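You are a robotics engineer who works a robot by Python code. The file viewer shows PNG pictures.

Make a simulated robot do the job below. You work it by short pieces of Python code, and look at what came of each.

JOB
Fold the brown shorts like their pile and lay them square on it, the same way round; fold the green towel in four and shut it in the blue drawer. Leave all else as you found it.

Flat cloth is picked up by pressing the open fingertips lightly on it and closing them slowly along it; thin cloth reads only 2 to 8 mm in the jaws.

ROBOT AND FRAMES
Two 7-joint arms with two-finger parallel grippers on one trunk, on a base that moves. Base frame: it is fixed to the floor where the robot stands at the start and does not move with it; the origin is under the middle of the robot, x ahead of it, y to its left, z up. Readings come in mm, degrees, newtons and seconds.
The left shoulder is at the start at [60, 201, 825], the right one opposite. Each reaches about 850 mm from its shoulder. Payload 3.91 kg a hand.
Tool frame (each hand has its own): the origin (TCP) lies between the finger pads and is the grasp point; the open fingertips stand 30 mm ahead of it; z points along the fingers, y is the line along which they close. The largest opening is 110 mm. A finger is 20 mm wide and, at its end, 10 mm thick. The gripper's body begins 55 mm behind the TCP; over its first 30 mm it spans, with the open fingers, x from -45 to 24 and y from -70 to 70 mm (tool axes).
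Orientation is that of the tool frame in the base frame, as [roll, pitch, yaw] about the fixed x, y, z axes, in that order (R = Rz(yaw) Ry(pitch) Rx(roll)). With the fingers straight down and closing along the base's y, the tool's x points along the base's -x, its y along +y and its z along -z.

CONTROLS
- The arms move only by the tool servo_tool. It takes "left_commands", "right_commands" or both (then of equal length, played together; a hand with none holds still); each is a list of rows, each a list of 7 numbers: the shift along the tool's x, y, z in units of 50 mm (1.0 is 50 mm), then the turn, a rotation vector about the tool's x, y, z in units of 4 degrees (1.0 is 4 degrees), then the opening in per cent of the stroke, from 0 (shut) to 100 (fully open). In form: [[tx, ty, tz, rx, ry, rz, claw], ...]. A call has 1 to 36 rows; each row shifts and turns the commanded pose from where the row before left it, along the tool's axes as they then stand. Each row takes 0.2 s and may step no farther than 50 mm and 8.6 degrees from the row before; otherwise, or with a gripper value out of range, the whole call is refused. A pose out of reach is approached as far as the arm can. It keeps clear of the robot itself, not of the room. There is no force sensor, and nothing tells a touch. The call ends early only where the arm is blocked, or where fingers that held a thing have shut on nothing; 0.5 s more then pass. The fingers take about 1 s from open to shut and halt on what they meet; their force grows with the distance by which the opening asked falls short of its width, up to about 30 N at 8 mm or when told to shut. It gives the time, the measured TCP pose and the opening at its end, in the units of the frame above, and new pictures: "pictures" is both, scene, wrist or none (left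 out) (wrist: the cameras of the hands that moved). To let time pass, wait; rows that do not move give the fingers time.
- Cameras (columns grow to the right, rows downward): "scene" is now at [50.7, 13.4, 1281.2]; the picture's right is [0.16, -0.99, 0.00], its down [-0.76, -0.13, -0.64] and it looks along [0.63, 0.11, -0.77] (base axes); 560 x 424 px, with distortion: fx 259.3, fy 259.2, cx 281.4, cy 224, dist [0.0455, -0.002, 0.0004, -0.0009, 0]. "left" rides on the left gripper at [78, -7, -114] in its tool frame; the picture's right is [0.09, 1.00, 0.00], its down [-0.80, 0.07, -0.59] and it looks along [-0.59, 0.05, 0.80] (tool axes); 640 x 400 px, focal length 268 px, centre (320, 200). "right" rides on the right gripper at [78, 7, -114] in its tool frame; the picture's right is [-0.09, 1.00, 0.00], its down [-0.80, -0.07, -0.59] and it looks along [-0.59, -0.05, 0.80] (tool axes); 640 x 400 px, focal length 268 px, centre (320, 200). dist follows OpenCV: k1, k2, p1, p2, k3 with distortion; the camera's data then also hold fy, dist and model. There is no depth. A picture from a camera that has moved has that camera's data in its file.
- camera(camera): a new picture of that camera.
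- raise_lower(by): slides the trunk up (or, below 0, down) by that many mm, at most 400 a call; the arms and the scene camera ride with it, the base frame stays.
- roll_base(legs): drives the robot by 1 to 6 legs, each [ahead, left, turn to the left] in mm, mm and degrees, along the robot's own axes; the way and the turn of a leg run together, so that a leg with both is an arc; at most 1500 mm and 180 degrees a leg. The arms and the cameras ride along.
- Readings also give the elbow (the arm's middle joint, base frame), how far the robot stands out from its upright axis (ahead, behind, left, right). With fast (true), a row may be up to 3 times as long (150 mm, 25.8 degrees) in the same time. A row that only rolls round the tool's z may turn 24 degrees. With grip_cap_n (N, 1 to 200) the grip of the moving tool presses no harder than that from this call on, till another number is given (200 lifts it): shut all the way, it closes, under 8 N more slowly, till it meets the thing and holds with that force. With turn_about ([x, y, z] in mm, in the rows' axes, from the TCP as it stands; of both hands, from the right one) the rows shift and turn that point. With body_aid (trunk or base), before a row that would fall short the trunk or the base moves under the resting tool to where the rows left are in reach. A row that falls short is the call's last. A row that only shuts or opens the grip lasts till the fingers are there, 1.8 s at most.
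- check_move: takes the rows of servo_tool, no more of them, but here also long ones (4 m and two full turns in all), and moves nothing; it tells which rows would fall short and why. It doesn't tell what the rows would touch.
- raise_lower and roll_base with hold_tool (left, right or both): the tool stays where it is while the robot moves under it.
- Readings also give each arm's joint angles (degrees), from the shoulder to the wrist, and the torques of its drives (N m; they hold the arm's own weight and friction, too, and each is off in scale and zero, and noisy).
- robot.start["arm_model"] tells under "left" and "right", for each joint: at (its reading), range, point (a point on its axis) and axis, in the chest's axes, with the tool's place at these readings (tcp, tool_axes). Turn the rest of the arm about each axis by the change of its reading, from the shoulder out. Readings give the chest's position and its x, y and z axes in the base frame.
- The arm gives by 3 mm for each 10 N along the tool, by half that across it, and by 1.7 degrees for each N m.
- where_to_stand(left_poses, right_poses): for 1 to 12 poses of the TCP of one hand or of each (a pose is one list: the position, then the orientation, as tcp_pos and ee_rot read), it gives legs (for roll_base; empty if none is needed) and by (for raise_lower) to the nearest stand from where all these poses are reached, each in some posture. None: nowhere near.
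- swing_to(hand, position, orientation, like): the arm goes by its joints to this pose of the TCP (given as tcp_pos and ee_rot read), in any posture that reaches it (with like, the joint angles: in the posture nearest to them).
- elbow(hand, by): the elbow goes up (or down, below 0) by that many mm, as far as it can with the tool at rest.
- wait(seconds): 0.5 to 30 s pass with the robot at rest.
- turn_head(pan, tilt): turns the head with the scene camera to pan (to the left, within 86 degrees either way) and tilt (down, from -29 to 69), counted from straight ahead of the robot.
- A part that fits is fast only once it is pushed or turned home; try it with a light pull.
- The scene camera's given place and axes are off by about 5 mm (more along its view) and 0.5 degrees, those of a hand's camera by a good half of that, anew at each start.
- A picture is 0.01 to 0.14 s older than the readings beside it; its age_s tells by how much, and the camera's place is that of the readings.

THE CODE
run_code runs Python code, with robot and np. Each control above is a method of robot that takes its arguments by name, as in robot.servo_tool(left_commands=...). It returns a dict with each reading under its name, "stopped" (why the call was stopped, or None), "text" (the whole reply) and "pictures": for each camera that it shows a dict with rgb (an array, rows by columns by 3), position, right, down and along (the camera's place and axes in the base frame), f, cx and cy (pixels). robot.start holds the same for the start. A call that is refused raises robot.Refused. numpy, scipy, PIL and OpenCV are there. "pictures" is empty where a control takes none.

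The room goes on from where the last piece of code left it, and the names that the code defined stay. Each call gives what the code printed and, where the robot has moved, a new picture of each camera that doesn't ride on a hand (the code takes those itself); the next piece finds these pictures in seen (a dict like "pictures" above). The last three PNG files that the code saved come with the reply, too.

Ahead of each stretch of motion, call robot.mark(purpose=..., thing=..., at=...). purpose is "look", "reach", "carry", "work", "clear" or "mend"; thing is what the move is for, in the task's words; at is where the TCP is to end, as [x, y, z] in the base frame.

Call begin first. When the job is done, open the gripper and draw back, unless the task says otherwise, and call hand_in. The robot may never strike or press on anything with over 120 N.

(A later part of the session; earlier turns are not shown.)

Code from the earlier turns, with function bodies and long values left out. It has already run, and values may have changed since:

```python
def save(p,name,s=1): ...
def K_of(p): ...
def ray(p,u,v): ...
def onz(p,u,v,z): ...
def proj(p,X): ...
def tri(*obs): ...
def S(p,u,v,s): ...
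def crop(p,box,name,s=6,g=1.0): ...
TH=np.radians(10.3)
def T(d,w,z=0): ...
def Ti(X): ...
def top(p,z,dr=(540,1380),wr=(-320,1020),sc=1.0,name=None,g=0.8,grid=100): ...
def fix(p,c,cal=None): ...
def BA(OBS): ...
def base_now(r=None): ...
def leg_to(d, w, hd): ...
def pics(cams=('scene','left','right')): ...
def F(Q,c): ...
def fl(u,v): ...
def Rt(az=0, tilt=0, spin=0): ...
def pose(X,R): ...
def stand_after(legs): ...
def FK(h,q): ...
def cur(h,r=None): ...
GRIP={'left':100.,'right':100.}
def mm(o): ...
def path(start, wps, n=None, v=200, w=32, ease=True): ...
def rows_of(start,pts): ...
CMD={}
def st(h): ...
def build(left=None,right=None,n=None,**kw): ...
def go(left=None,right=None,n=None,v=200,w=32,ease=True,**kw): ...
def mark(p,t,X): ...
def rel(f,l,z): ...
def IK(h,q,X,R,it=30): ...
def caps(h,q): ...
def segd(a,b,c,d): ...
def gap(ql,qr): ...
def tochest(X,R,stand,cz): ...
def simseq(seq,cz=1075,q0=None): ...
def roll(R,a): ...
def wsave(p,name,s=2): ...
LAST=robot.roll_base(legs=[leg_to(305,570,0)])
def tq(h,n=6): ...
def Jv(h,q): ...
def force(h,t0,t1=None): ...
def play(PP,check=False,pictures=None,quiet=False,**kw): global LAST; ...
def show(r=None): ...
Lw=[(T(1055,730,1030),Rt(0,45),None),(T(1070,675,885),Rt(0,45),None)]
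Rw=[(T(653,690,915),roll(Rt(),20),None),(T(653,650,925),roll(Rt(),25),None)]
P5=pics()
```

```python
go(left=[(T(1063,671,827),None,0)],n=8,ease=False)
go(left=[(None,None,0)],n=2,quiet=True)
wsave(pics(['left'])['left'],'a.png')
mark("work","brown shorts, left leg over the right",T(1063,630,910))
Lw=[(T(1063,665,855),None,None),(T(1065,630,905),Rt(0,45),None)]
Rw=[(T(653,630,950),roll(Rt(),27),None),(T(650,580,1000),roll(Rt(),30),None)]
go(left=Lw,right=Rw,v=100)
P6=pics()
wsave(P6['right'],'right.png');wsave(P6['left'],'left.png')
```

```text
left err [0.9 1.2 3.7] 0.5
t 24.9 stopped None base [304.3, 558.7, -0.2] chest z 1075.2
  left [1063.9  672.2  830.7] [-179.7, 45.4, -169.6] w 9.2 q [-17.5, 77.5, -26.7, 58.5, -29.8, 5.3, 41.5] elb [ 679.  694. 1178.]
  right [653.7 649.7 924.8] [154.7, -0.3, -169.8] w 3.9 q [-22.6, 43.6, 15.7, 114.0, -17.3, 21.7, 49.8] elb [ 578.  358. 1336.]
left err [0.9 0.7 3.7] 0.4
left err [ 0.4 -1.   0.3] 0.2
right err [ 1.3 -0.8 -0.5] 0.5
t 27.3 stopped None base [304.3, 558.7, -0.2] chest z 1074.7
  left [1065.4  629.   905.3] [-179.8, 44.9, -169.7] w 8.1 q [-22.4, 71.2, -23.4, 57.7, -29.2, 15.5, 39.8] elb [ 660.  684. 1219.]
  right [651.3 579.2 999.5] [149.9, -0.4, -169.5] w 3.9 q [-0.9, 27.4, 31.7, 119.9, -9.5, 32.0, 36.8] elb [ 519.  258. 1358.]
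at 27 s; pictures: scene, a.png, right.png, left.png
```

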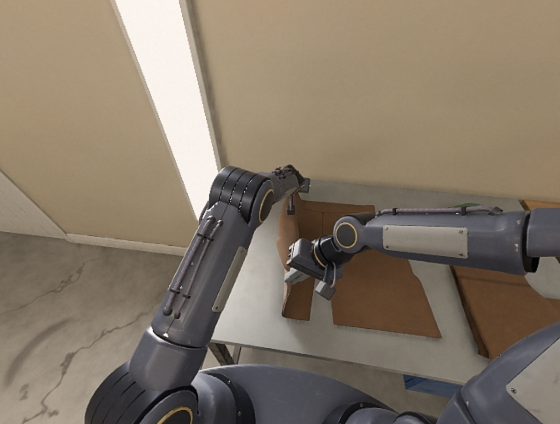

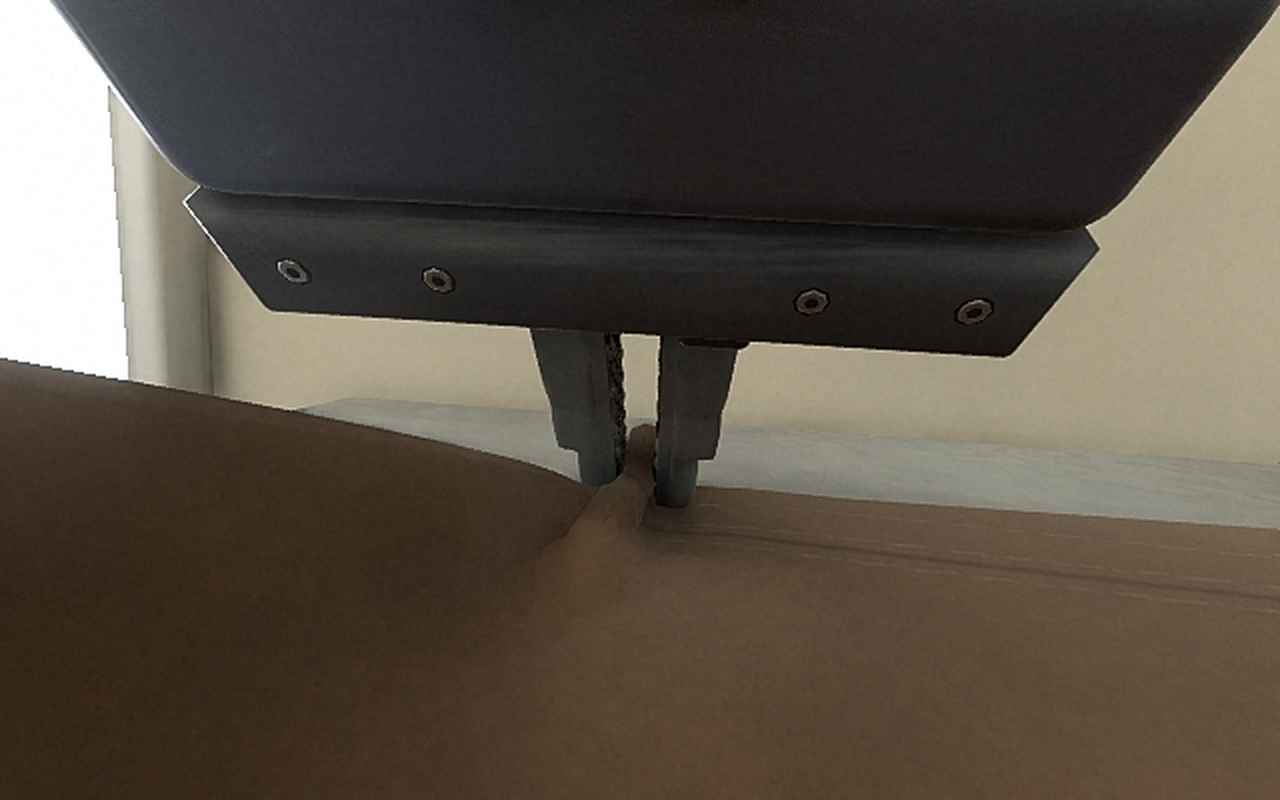

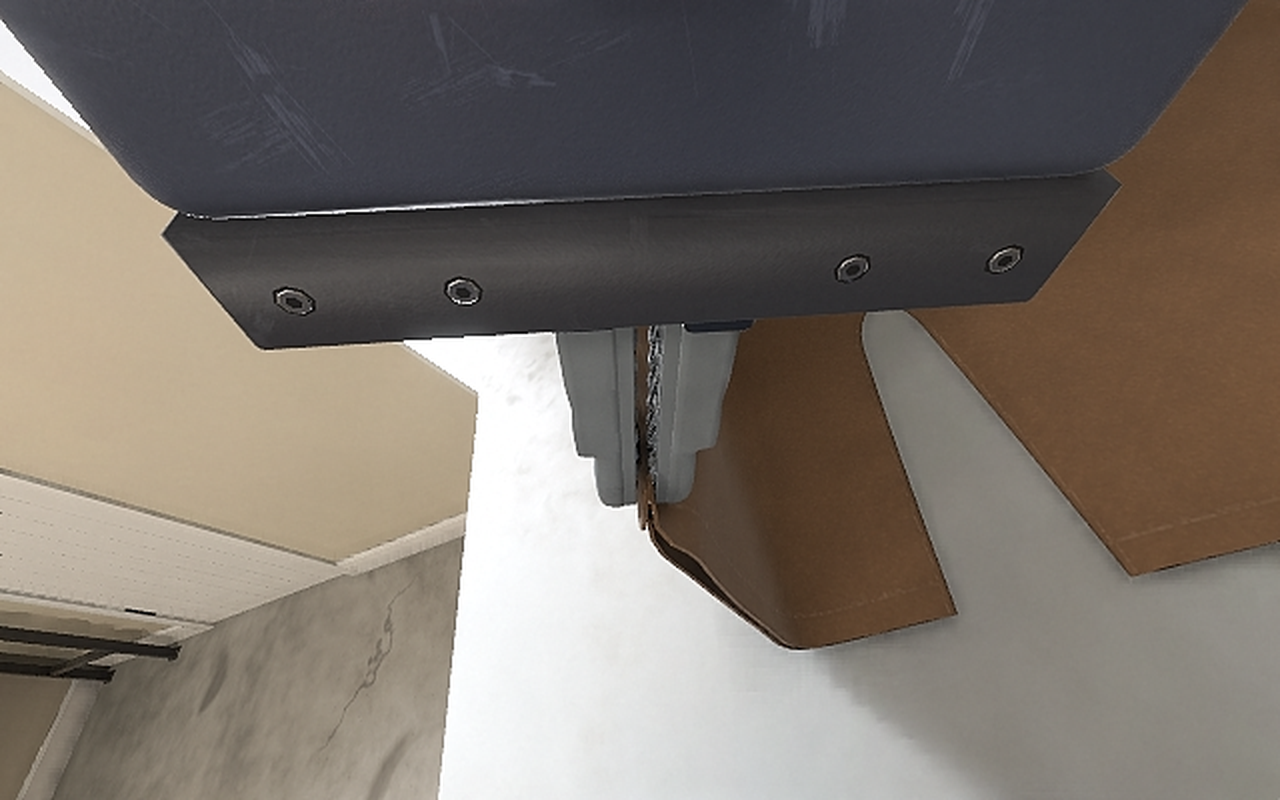

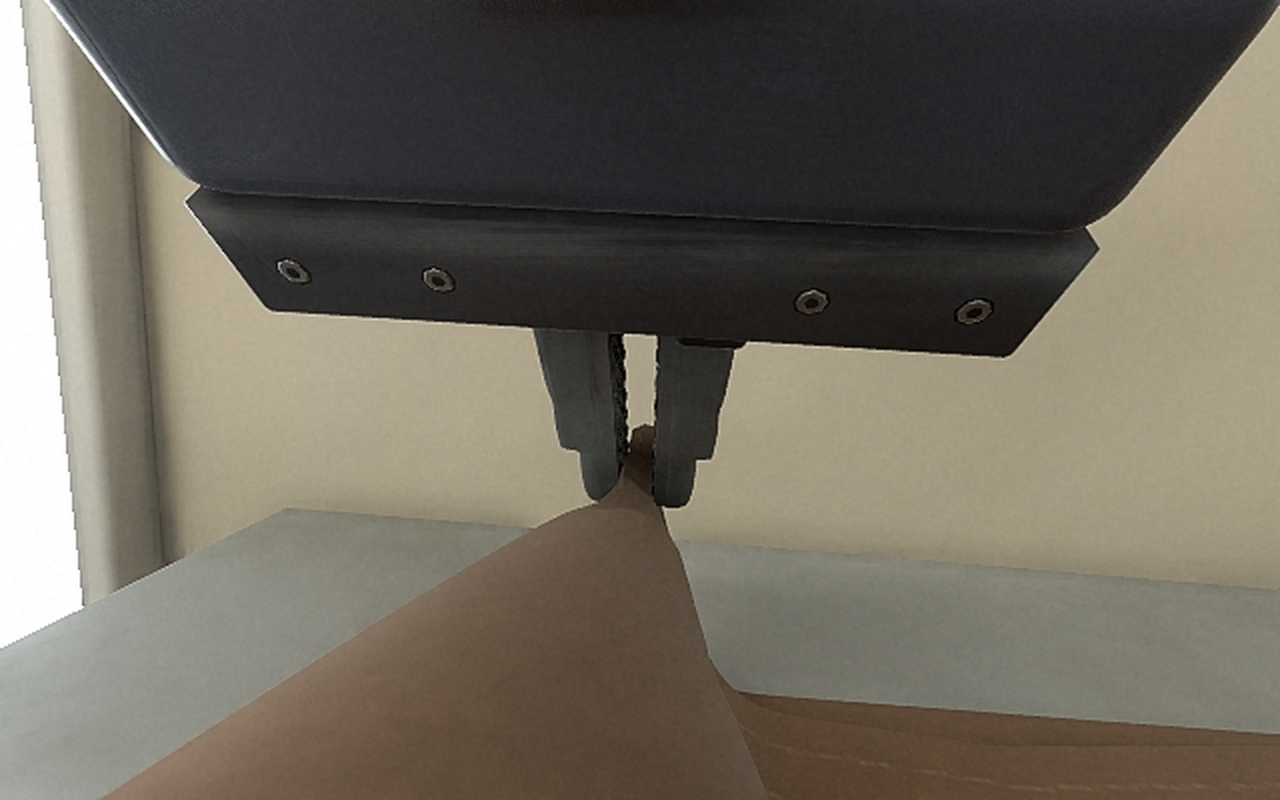

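```python
def rollto(d,w,hd=0,**kw):
    global LAST
    b0=base_now()
    LAST=robot.roll_base(legs=[leg_to(d,w,hd)],**kw);CMD.clear();show()
mark("work","brown shorts, left leg over the right",T(1063,385,925))
go(left=[(T(1063,628,925),None,None)],right=[(T(653,585,1028),None,None)],n=2,quiet=True)
rollto(304,312,0)
P7=pics()
wsave(P7['right'],'right.png');wsave(P7['left'],'left.png')
top(F(P7,'scene'),803,dr=(560,1200),wr=(100,880),sc=1.5,grid=50,name='b.png');
```

```text
t 30.9 stopped None base [304.1, 315.9, 0.0] chest z 1074.7
  left [1062.6  383.6  925.1] [-179.8, 44.9, -169.7] w 8.1 q [-23.1, 68.8, -22.8, 58.5, -29.0, 17.1, 38.9] elb [ 654.  443. 1232.]
  right [ 652.9  340.4 1026.9] [149.9, -0.4, -169.6] w 3.9 q [-1.8, 24.8, 33.1, 117.2, -7.6, 36.9, 37.6] elb [ 505.   14. 1365.]
at 31 s; pictures: scene, right.png, left.png, b.png
```

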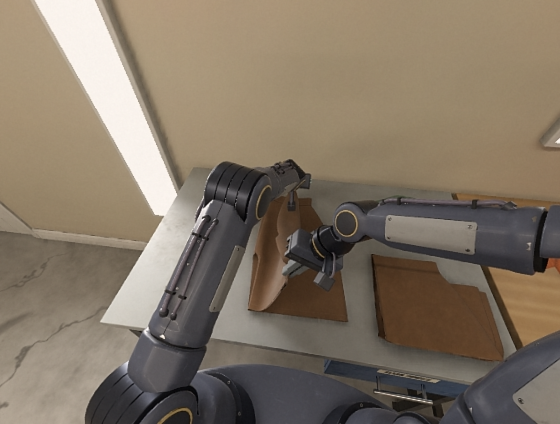

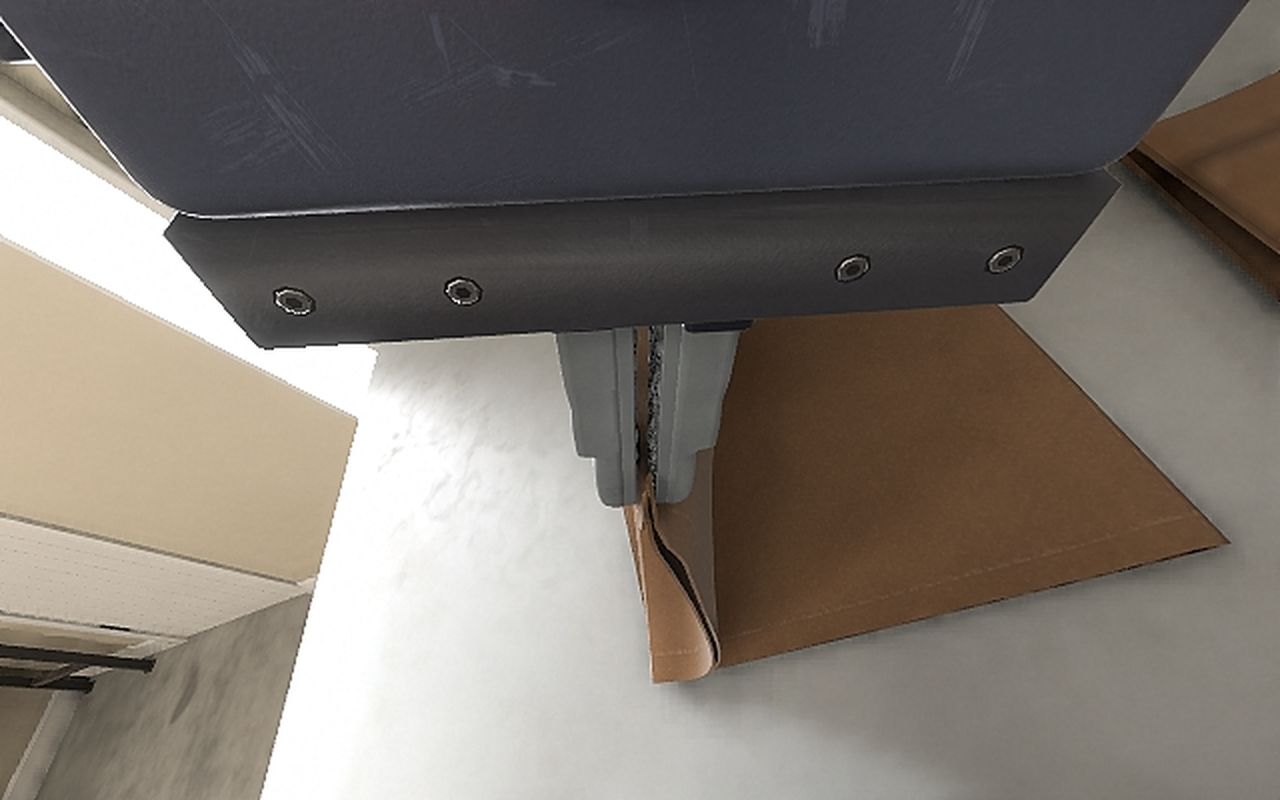

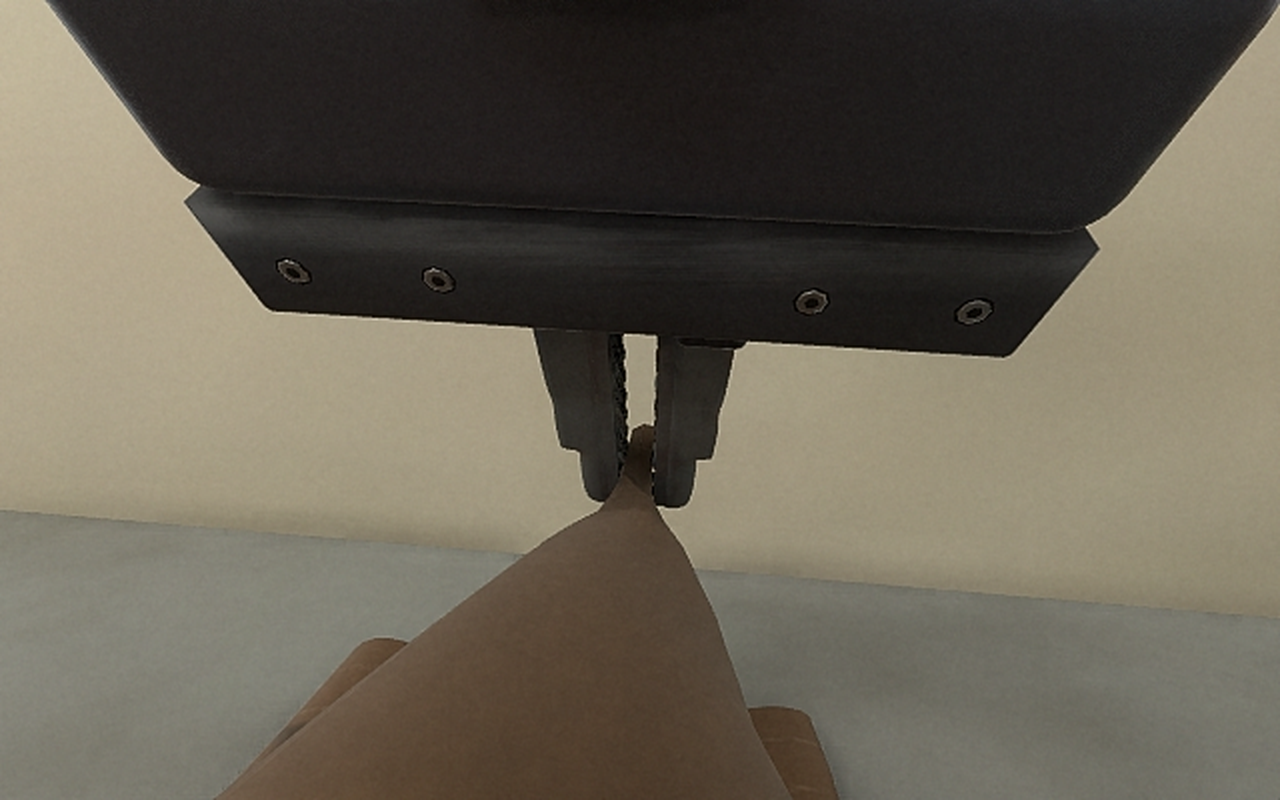

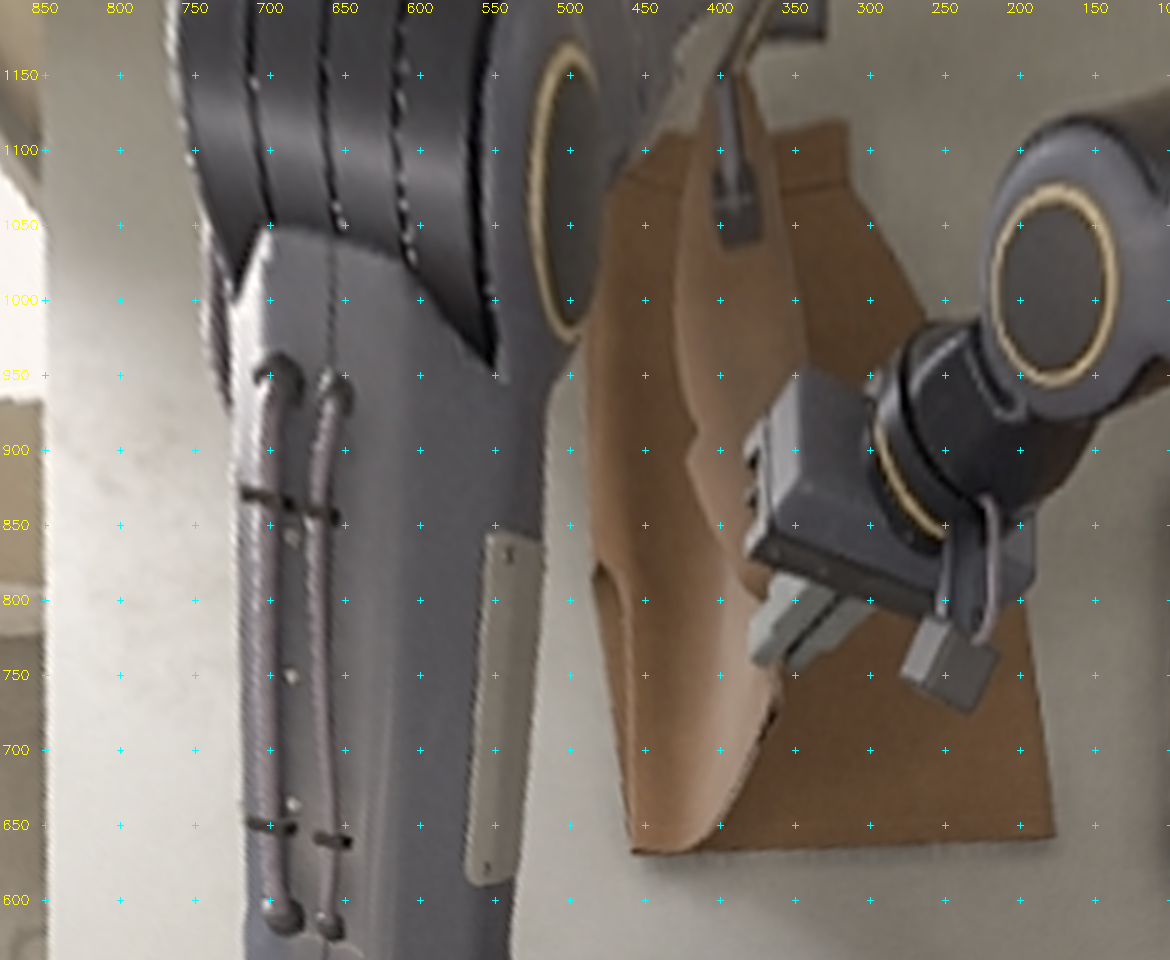

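```python
def tip(d,w,z,R,off=(0,0,30)): return T(d,w,z)-R.apply(off)
RL=roll(Rt(0,45),15)
mark("work","brown shorts, left leg over the right",tip(662,220,820,roll(Rt(),40)))
Lw=[(T(1067,368,895),roll(Rt(0,45),7),None),(T(1071,354,866),roll(Rt(0,45),12),None),(T(1073,347,846),RL,None)]
Rw=[(tip(657,290,948,roll(Rt(),34)),roll(Rt(),34),None),(tip(660,240,875,roll(Rt(),38)),roll(Rt(),38),None),(tip(662,221,820,roll(Rt(),40)),roll(Rt(),40),None)]
go(left=Lw,right=Rw,v=110,check=True)
go(left=Lw,right=Rw,v=110)
P8=pics()
wsave(P8['right'],'right.png');wsave(P8['left'],'left.png')
top(F(P8,'scene'),806,dr=(560,1200),wr=(100,600),sc=1.6,grid=50,name='b.png');
```

```text
every row is in reach
left err [0.1 0.6 0. ] 0.3
right err [ 0.9 -0.6 -0.3] 0.3
t 34.5 stopped None base [304.2, 315.9, 0.1] chest z 1074.7
  left [1073.1  347.6  846. ] [159.0, 43.1, 175.8] w 8.1 q [-28.3, 87.9, -35.2, 42.9, -31.9, 25.8, 47.2] elb [ 661.  371. 1141.]
  right [662.9 201.1 842.7] [140.2, -0.2, -169.9] w 3.9 q [38.5, 47.9, 30.8, 123.2, -10.4, 19.2, -5.6] elb [ 558. -110. 1234.]
at 35 s; pictures: scene, right.png, left.png, b.png
```

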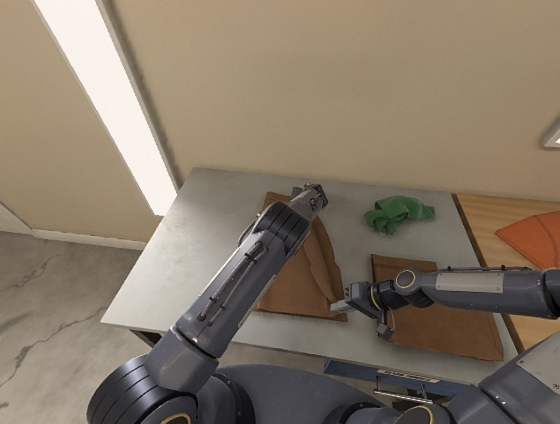

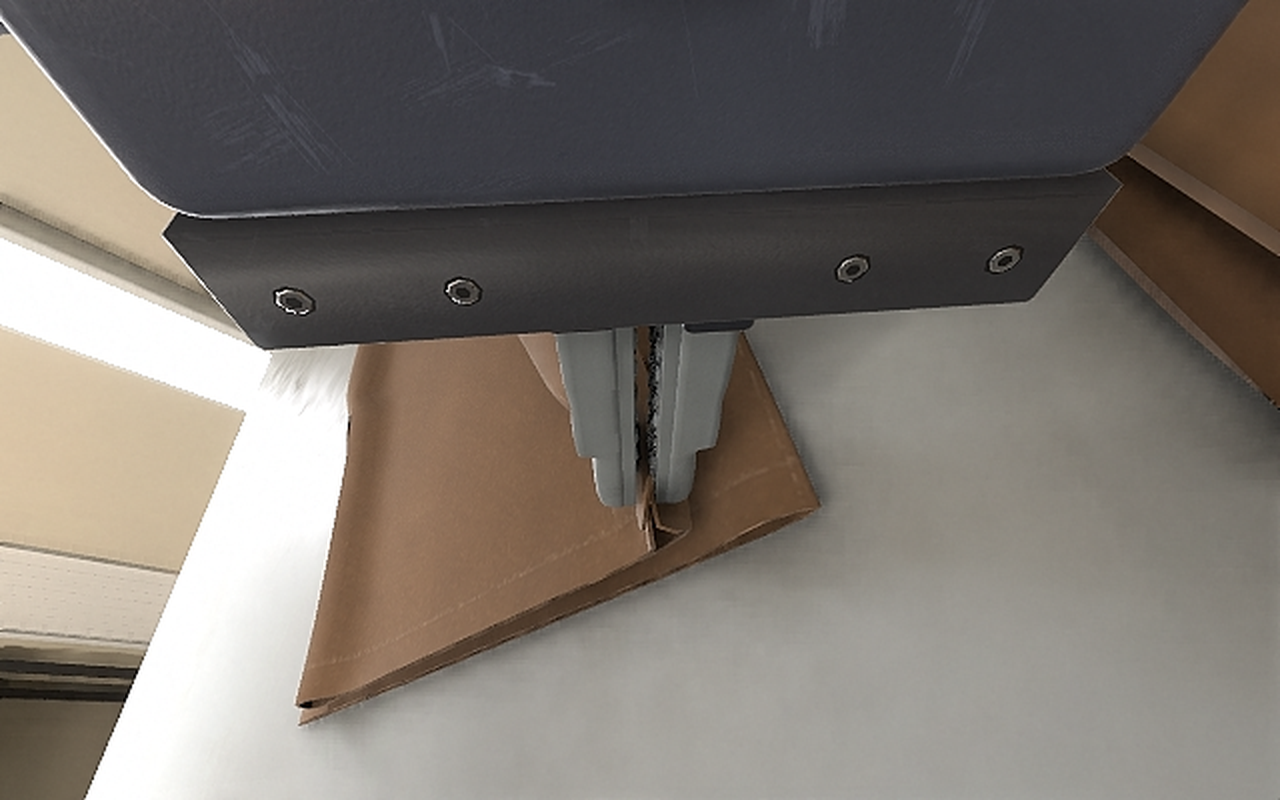

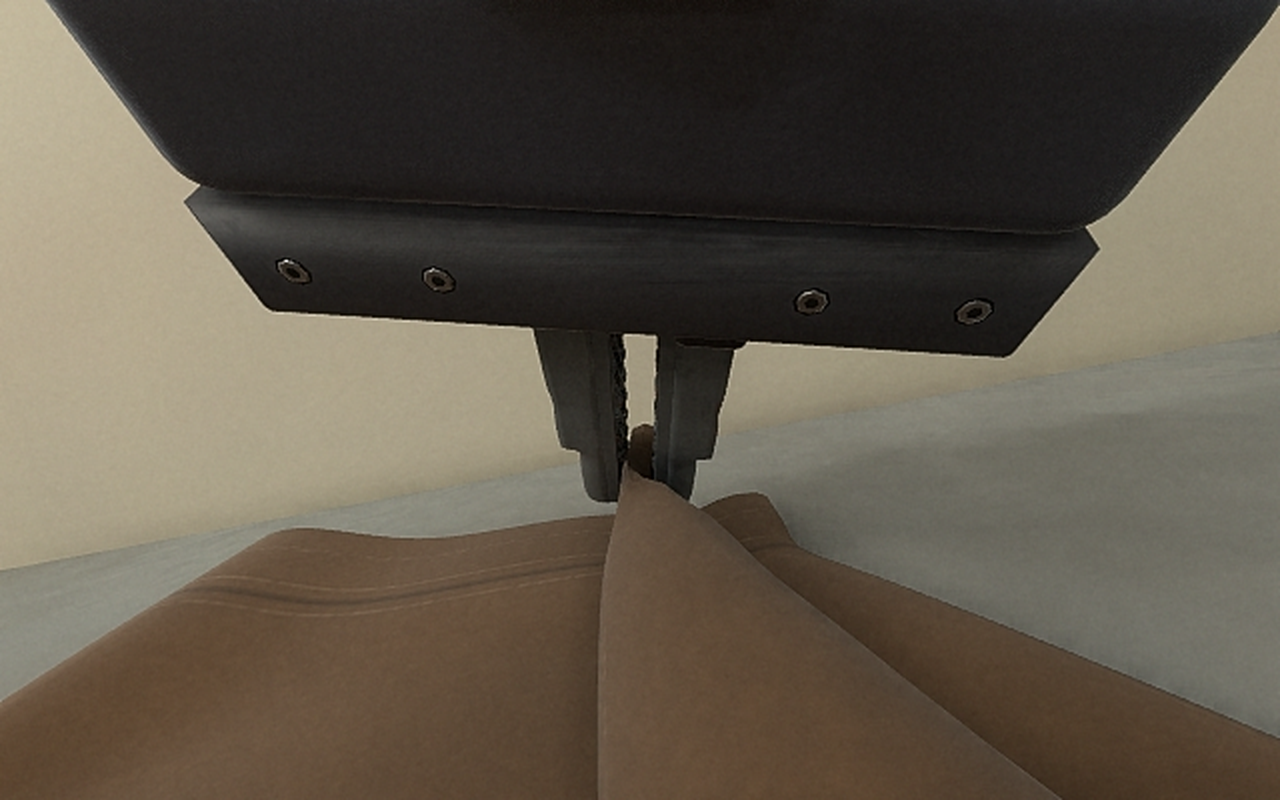

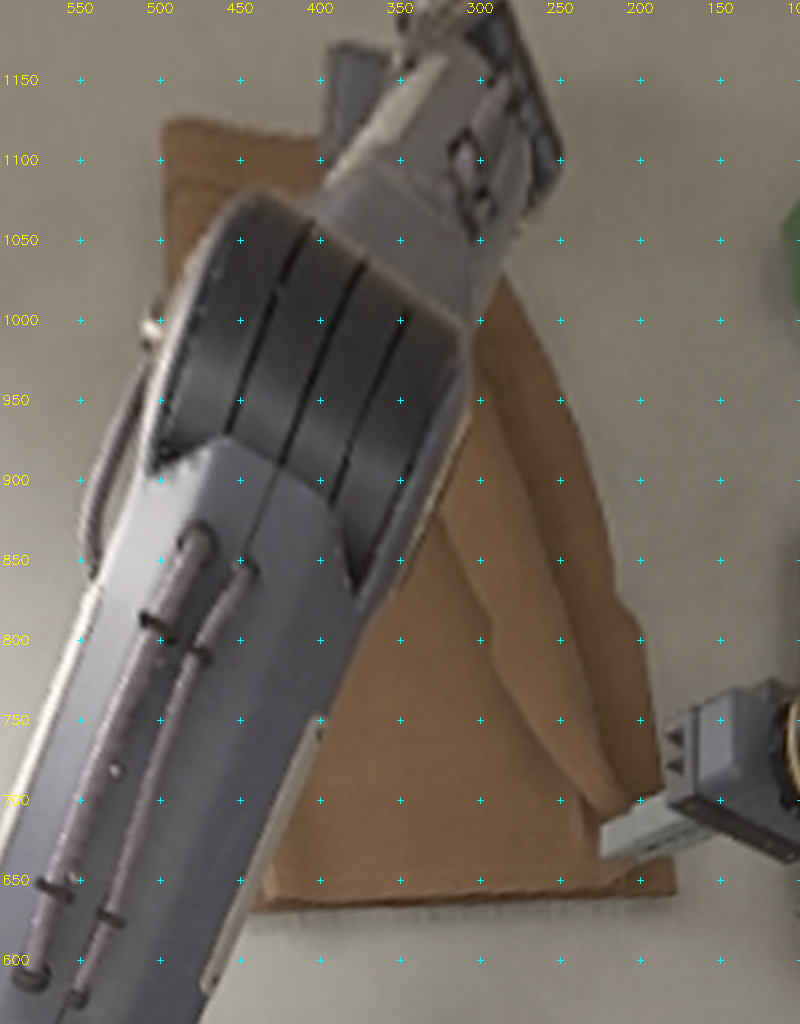

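```python
R40=roll(Rt(),40)
mark("clear","brown shorts",tip(662,160,850,R40))
go(left=[(T(1073,343,849),RL,mm(36))],right=[(tip(662,217,824,R40),R40,mm(32))],n=4,ease=False,quiet=True)
Q=pics();wsave(Q['right'],'a.png')
go(left=[(T(1073,310,856),RL,mm(40)),(T(1068,280,885),RL,mm(40))],right=[(tip(662,185,828,R40),R40,mm(36)),(tip(662,160,855,R40),R40,mm(36))],v=80)
P9=pics()
wsave(P9['left'],'left.png')
top(F(P9,'scene'),806,dr=(560,1200),wr=(100,600),sc=1.6,grid=50,name='b.png');
```

```text
left err [ 0.9 -0.1 -0.1] 0.2
right err [0.7 0.5 0.6] 0.2
t 37.4 stopped None base [304.2, 315.9, 0.1] chest z 1074.7
  left [1068.9  279.9  884.9] [159.1, 43.1, 175.9] w 40.2 q [-31.8, 89.7, -32.2, 32.8, -29.9, 37.4, 45.0] elb [ 651.  350. 1138.]
  right [662.7 141.2 878.6] [139.9, 0.1, -169.8] w 35.9 q [51.2, 39.6, 37.7, 121.8, -7.7, 31.9, -12.4] elb [ 497. -132. 1262.]
at 37 s; pictures: scene, a.png, left.png, b.png
```

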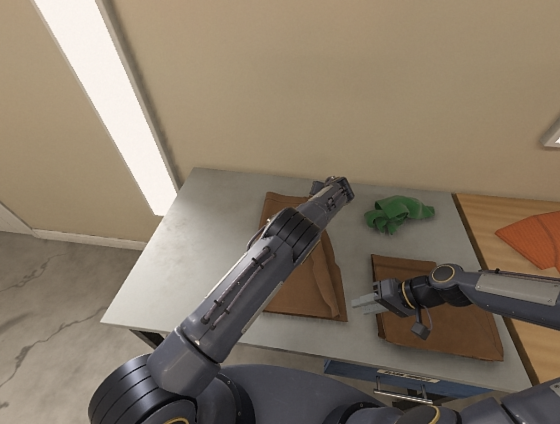

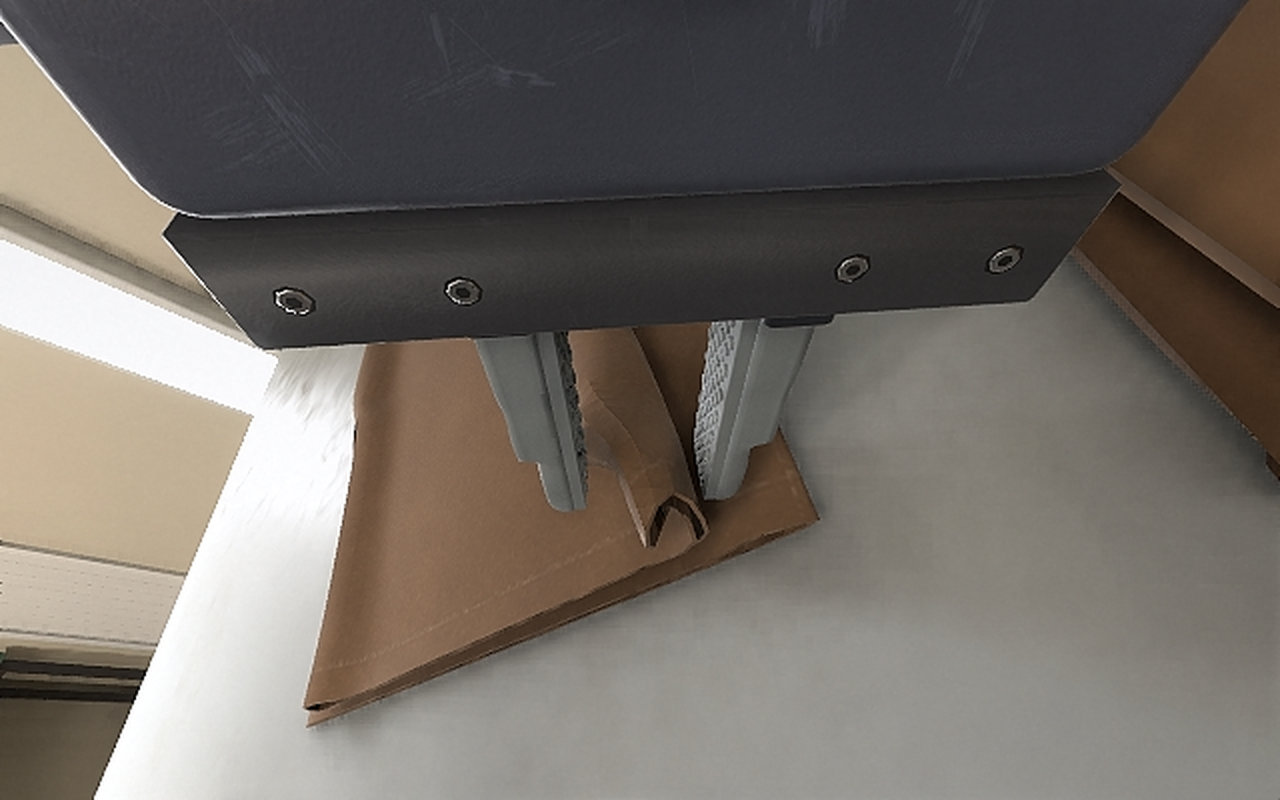

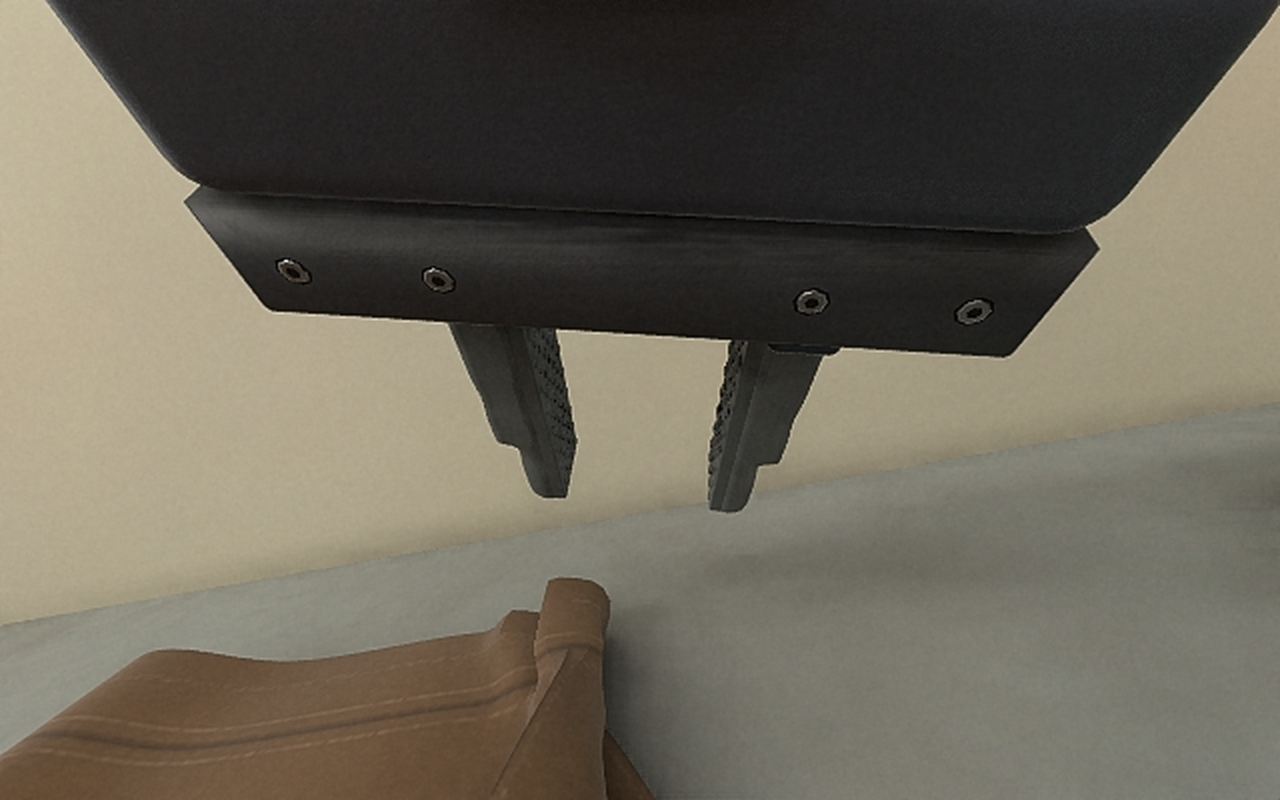

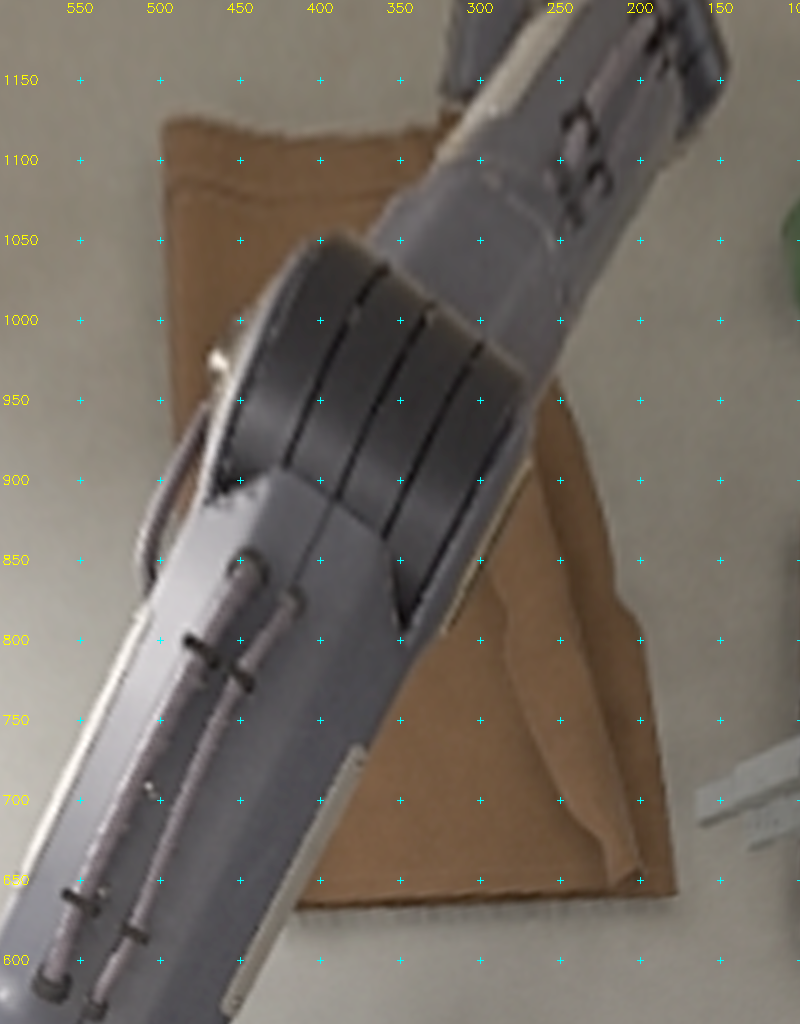

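```python
RS=Rt(spin=90);LS=Rt(spin=-90)
mark("mend","brown shorts, turned-back side edge",T(840,320,930))
Lw=[(T(1000,400,970),Rt(0,25,-40),None),(T(850,540,980),LS,mm(60))]
Rw=[(T(720,160,960),roll(Rt(spin=40),20),None),(T(840,310,950),RS,100)]
go(left=Lw,right=Rw,check=True,w=38)
go(left=Lw,right=Rw,w=38)
P10=pics()
top(F(P10,'right'),812,dr=(600,1150),wr=(140,540),sc=1.8,grid=50,name='a.png');
top(F(P10,'left'),812,dr=(600,1150),wr=(140,540),sc=1.8,grid=50,name='b.png');
top(F(P10,'scene'),808,dr=(560,1200),wr=(100,600),sc=1.6,grid=50,name='c.png');
```

```text
every row is in reach
left err [ 0.1  0.6 -0.7] 0.1
right err [1.3 0.6 0.5] 0.3
t 41.3 stopped None base [304.1, 315.9, 0.1] chest z 1075.2
  left [850.1 540.6 979.3] [179.9, 0.1, 100.3] w 60.3 q [3.4, 38.8, 8.3, 80.7, -28.1, 64.6, -73.7] elb [ 576.  620. 1319.]
  right [841.3 310.6 950.5] [-179.7, 0.0, -79.7] w 109.9 q [-3.9, 59.3, 36.7, 74.1, -51.7, 73.5, -37.9] elb [ 653.   73. 1244.]
at 41 s; pictures: scene, a.png, b.png, c.png
```

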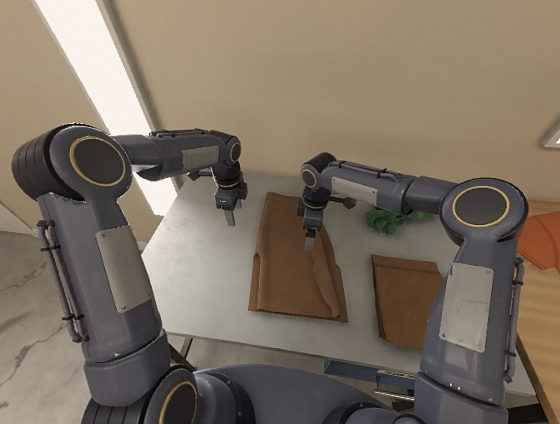

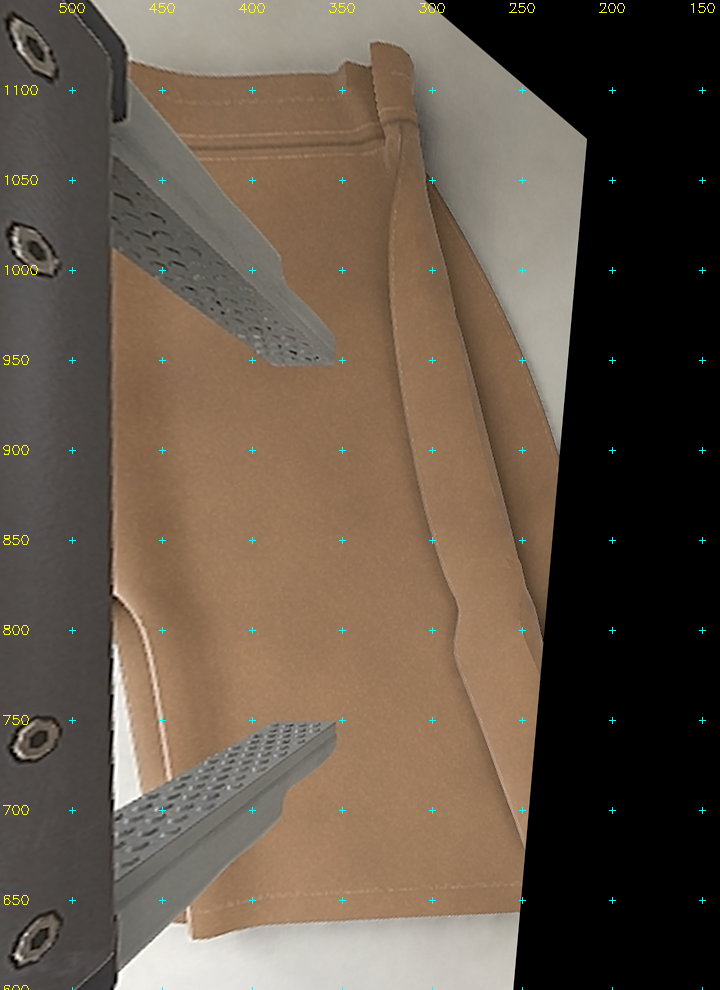

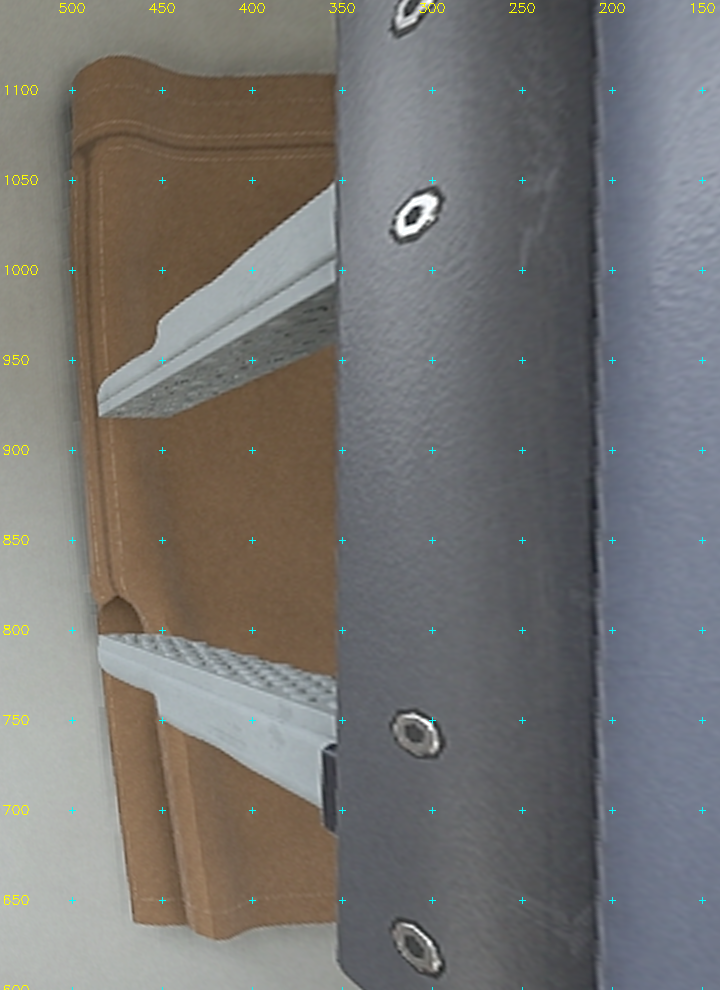

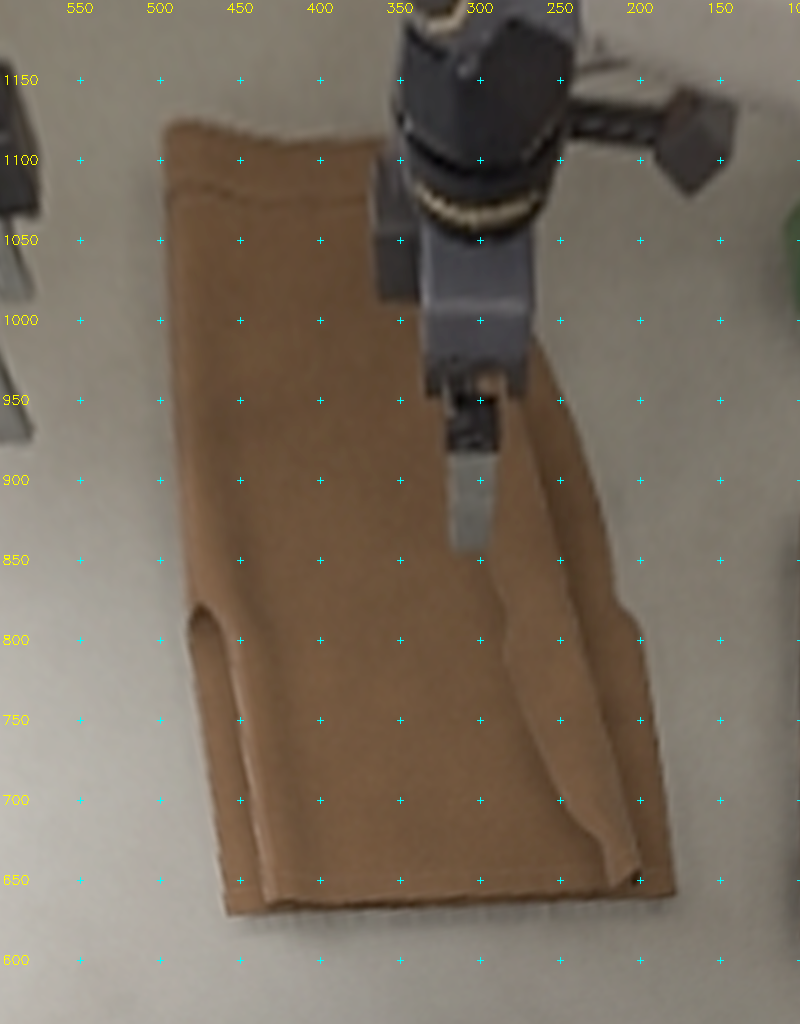

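```python
RB=Rt(spin=101)
mark("mend","brown shorts, turned-back side edge",T(858,200,860))
go(right=[(T(840,328,880),RB,None),(T(840,326,836.5),RB,None)],v=130)
go(right=[(T(848,278,836.5),RB,None)],v=70,quiet=True)
Q=pics(['right']);wsave(Q['right'],'a.png')
```

```text
right err [0.6 0.5 0.8] 0.2
t 43.0 stopped None base [304.2, 315.9, 0.1] chest z 1075.5
  left [850.  540.7 979.2] [179.9, 0.1, 100.3] w 60.3 q [3.4, 38.8, 8.3, 80.7, -28.1, 64.6, -73.7] elb [ 576.  620. 1319.]
  right [840.6 326.5 837.3] [-179.9, -0.1, -68.6] w 109.9 q [-2.9, 71.5, 33.3, 73.8, -59.8, 63.6, -44.4] elb [ 683.   92. 1182.]
at 44 s; pictures: scene, a.png
```

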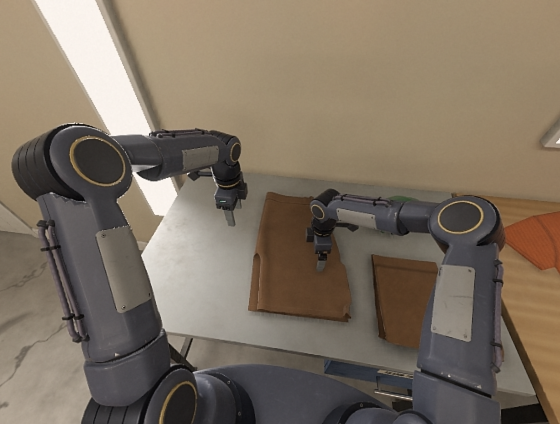

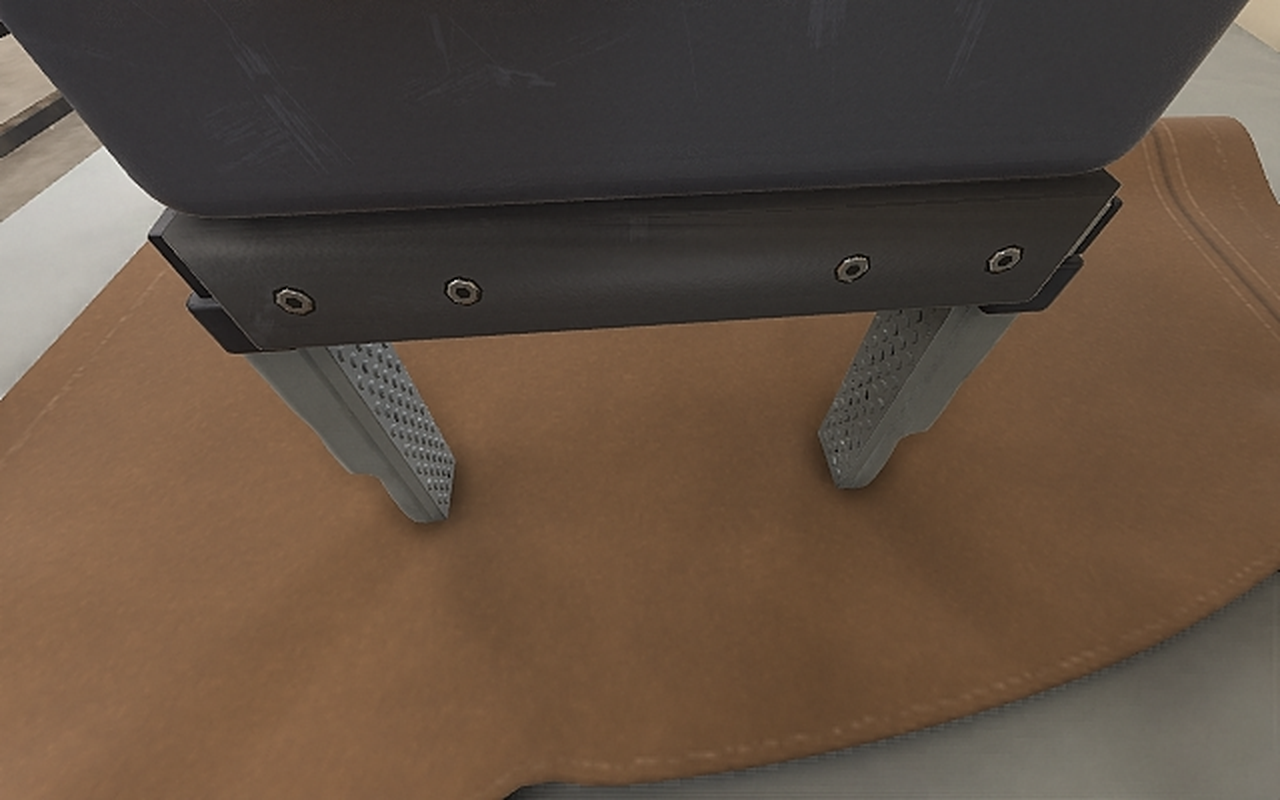

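```python
mark("reach","brown shorts, cross-fold line",T(850,225,930))
go(right=[(T(848,272,870),RB,None),(T(850,215,945),Rt(spin=93),mm(70))],v=150)
P11=pics()
top(F(P11,'right'),808,dr=(600,1150),wr=(140,540),sc=1.8,grid=50,name='a.png');
top(F(P11,'left'),808,dr=(600,1150),wr=(140,540),sc=1.8,grid=50,name='b.png');
top(F(P11,'scene'),806,dr=(560,1200),wr=(100,600),sc=1.6,grid=50,name='c.png');
```

```text
right err [ 0.8 -0.6  1.1] 0.2
t 46.4 stopped None base [304.2, 315.9, 0.1] chest z 1075.2
  left [850.  540.3 979.6] [179.9, 0.1, 100.3] w 60.3 q [3.4, 38.8, 8.3, 80.7, -28.1, 64.7, -73.7] elb [ 575.  620. 1319.]
  right [850.8 214.4 946.1] [-179.8, 0.0, -76.7] w 70.4 q [7.8, 53.5, 37.1, 79.5, -51.8, 71.3, -49.6] elb [ 632.   11. 1252.]
at 46 s; pictures: scene, a.png, b.png, c.png
```

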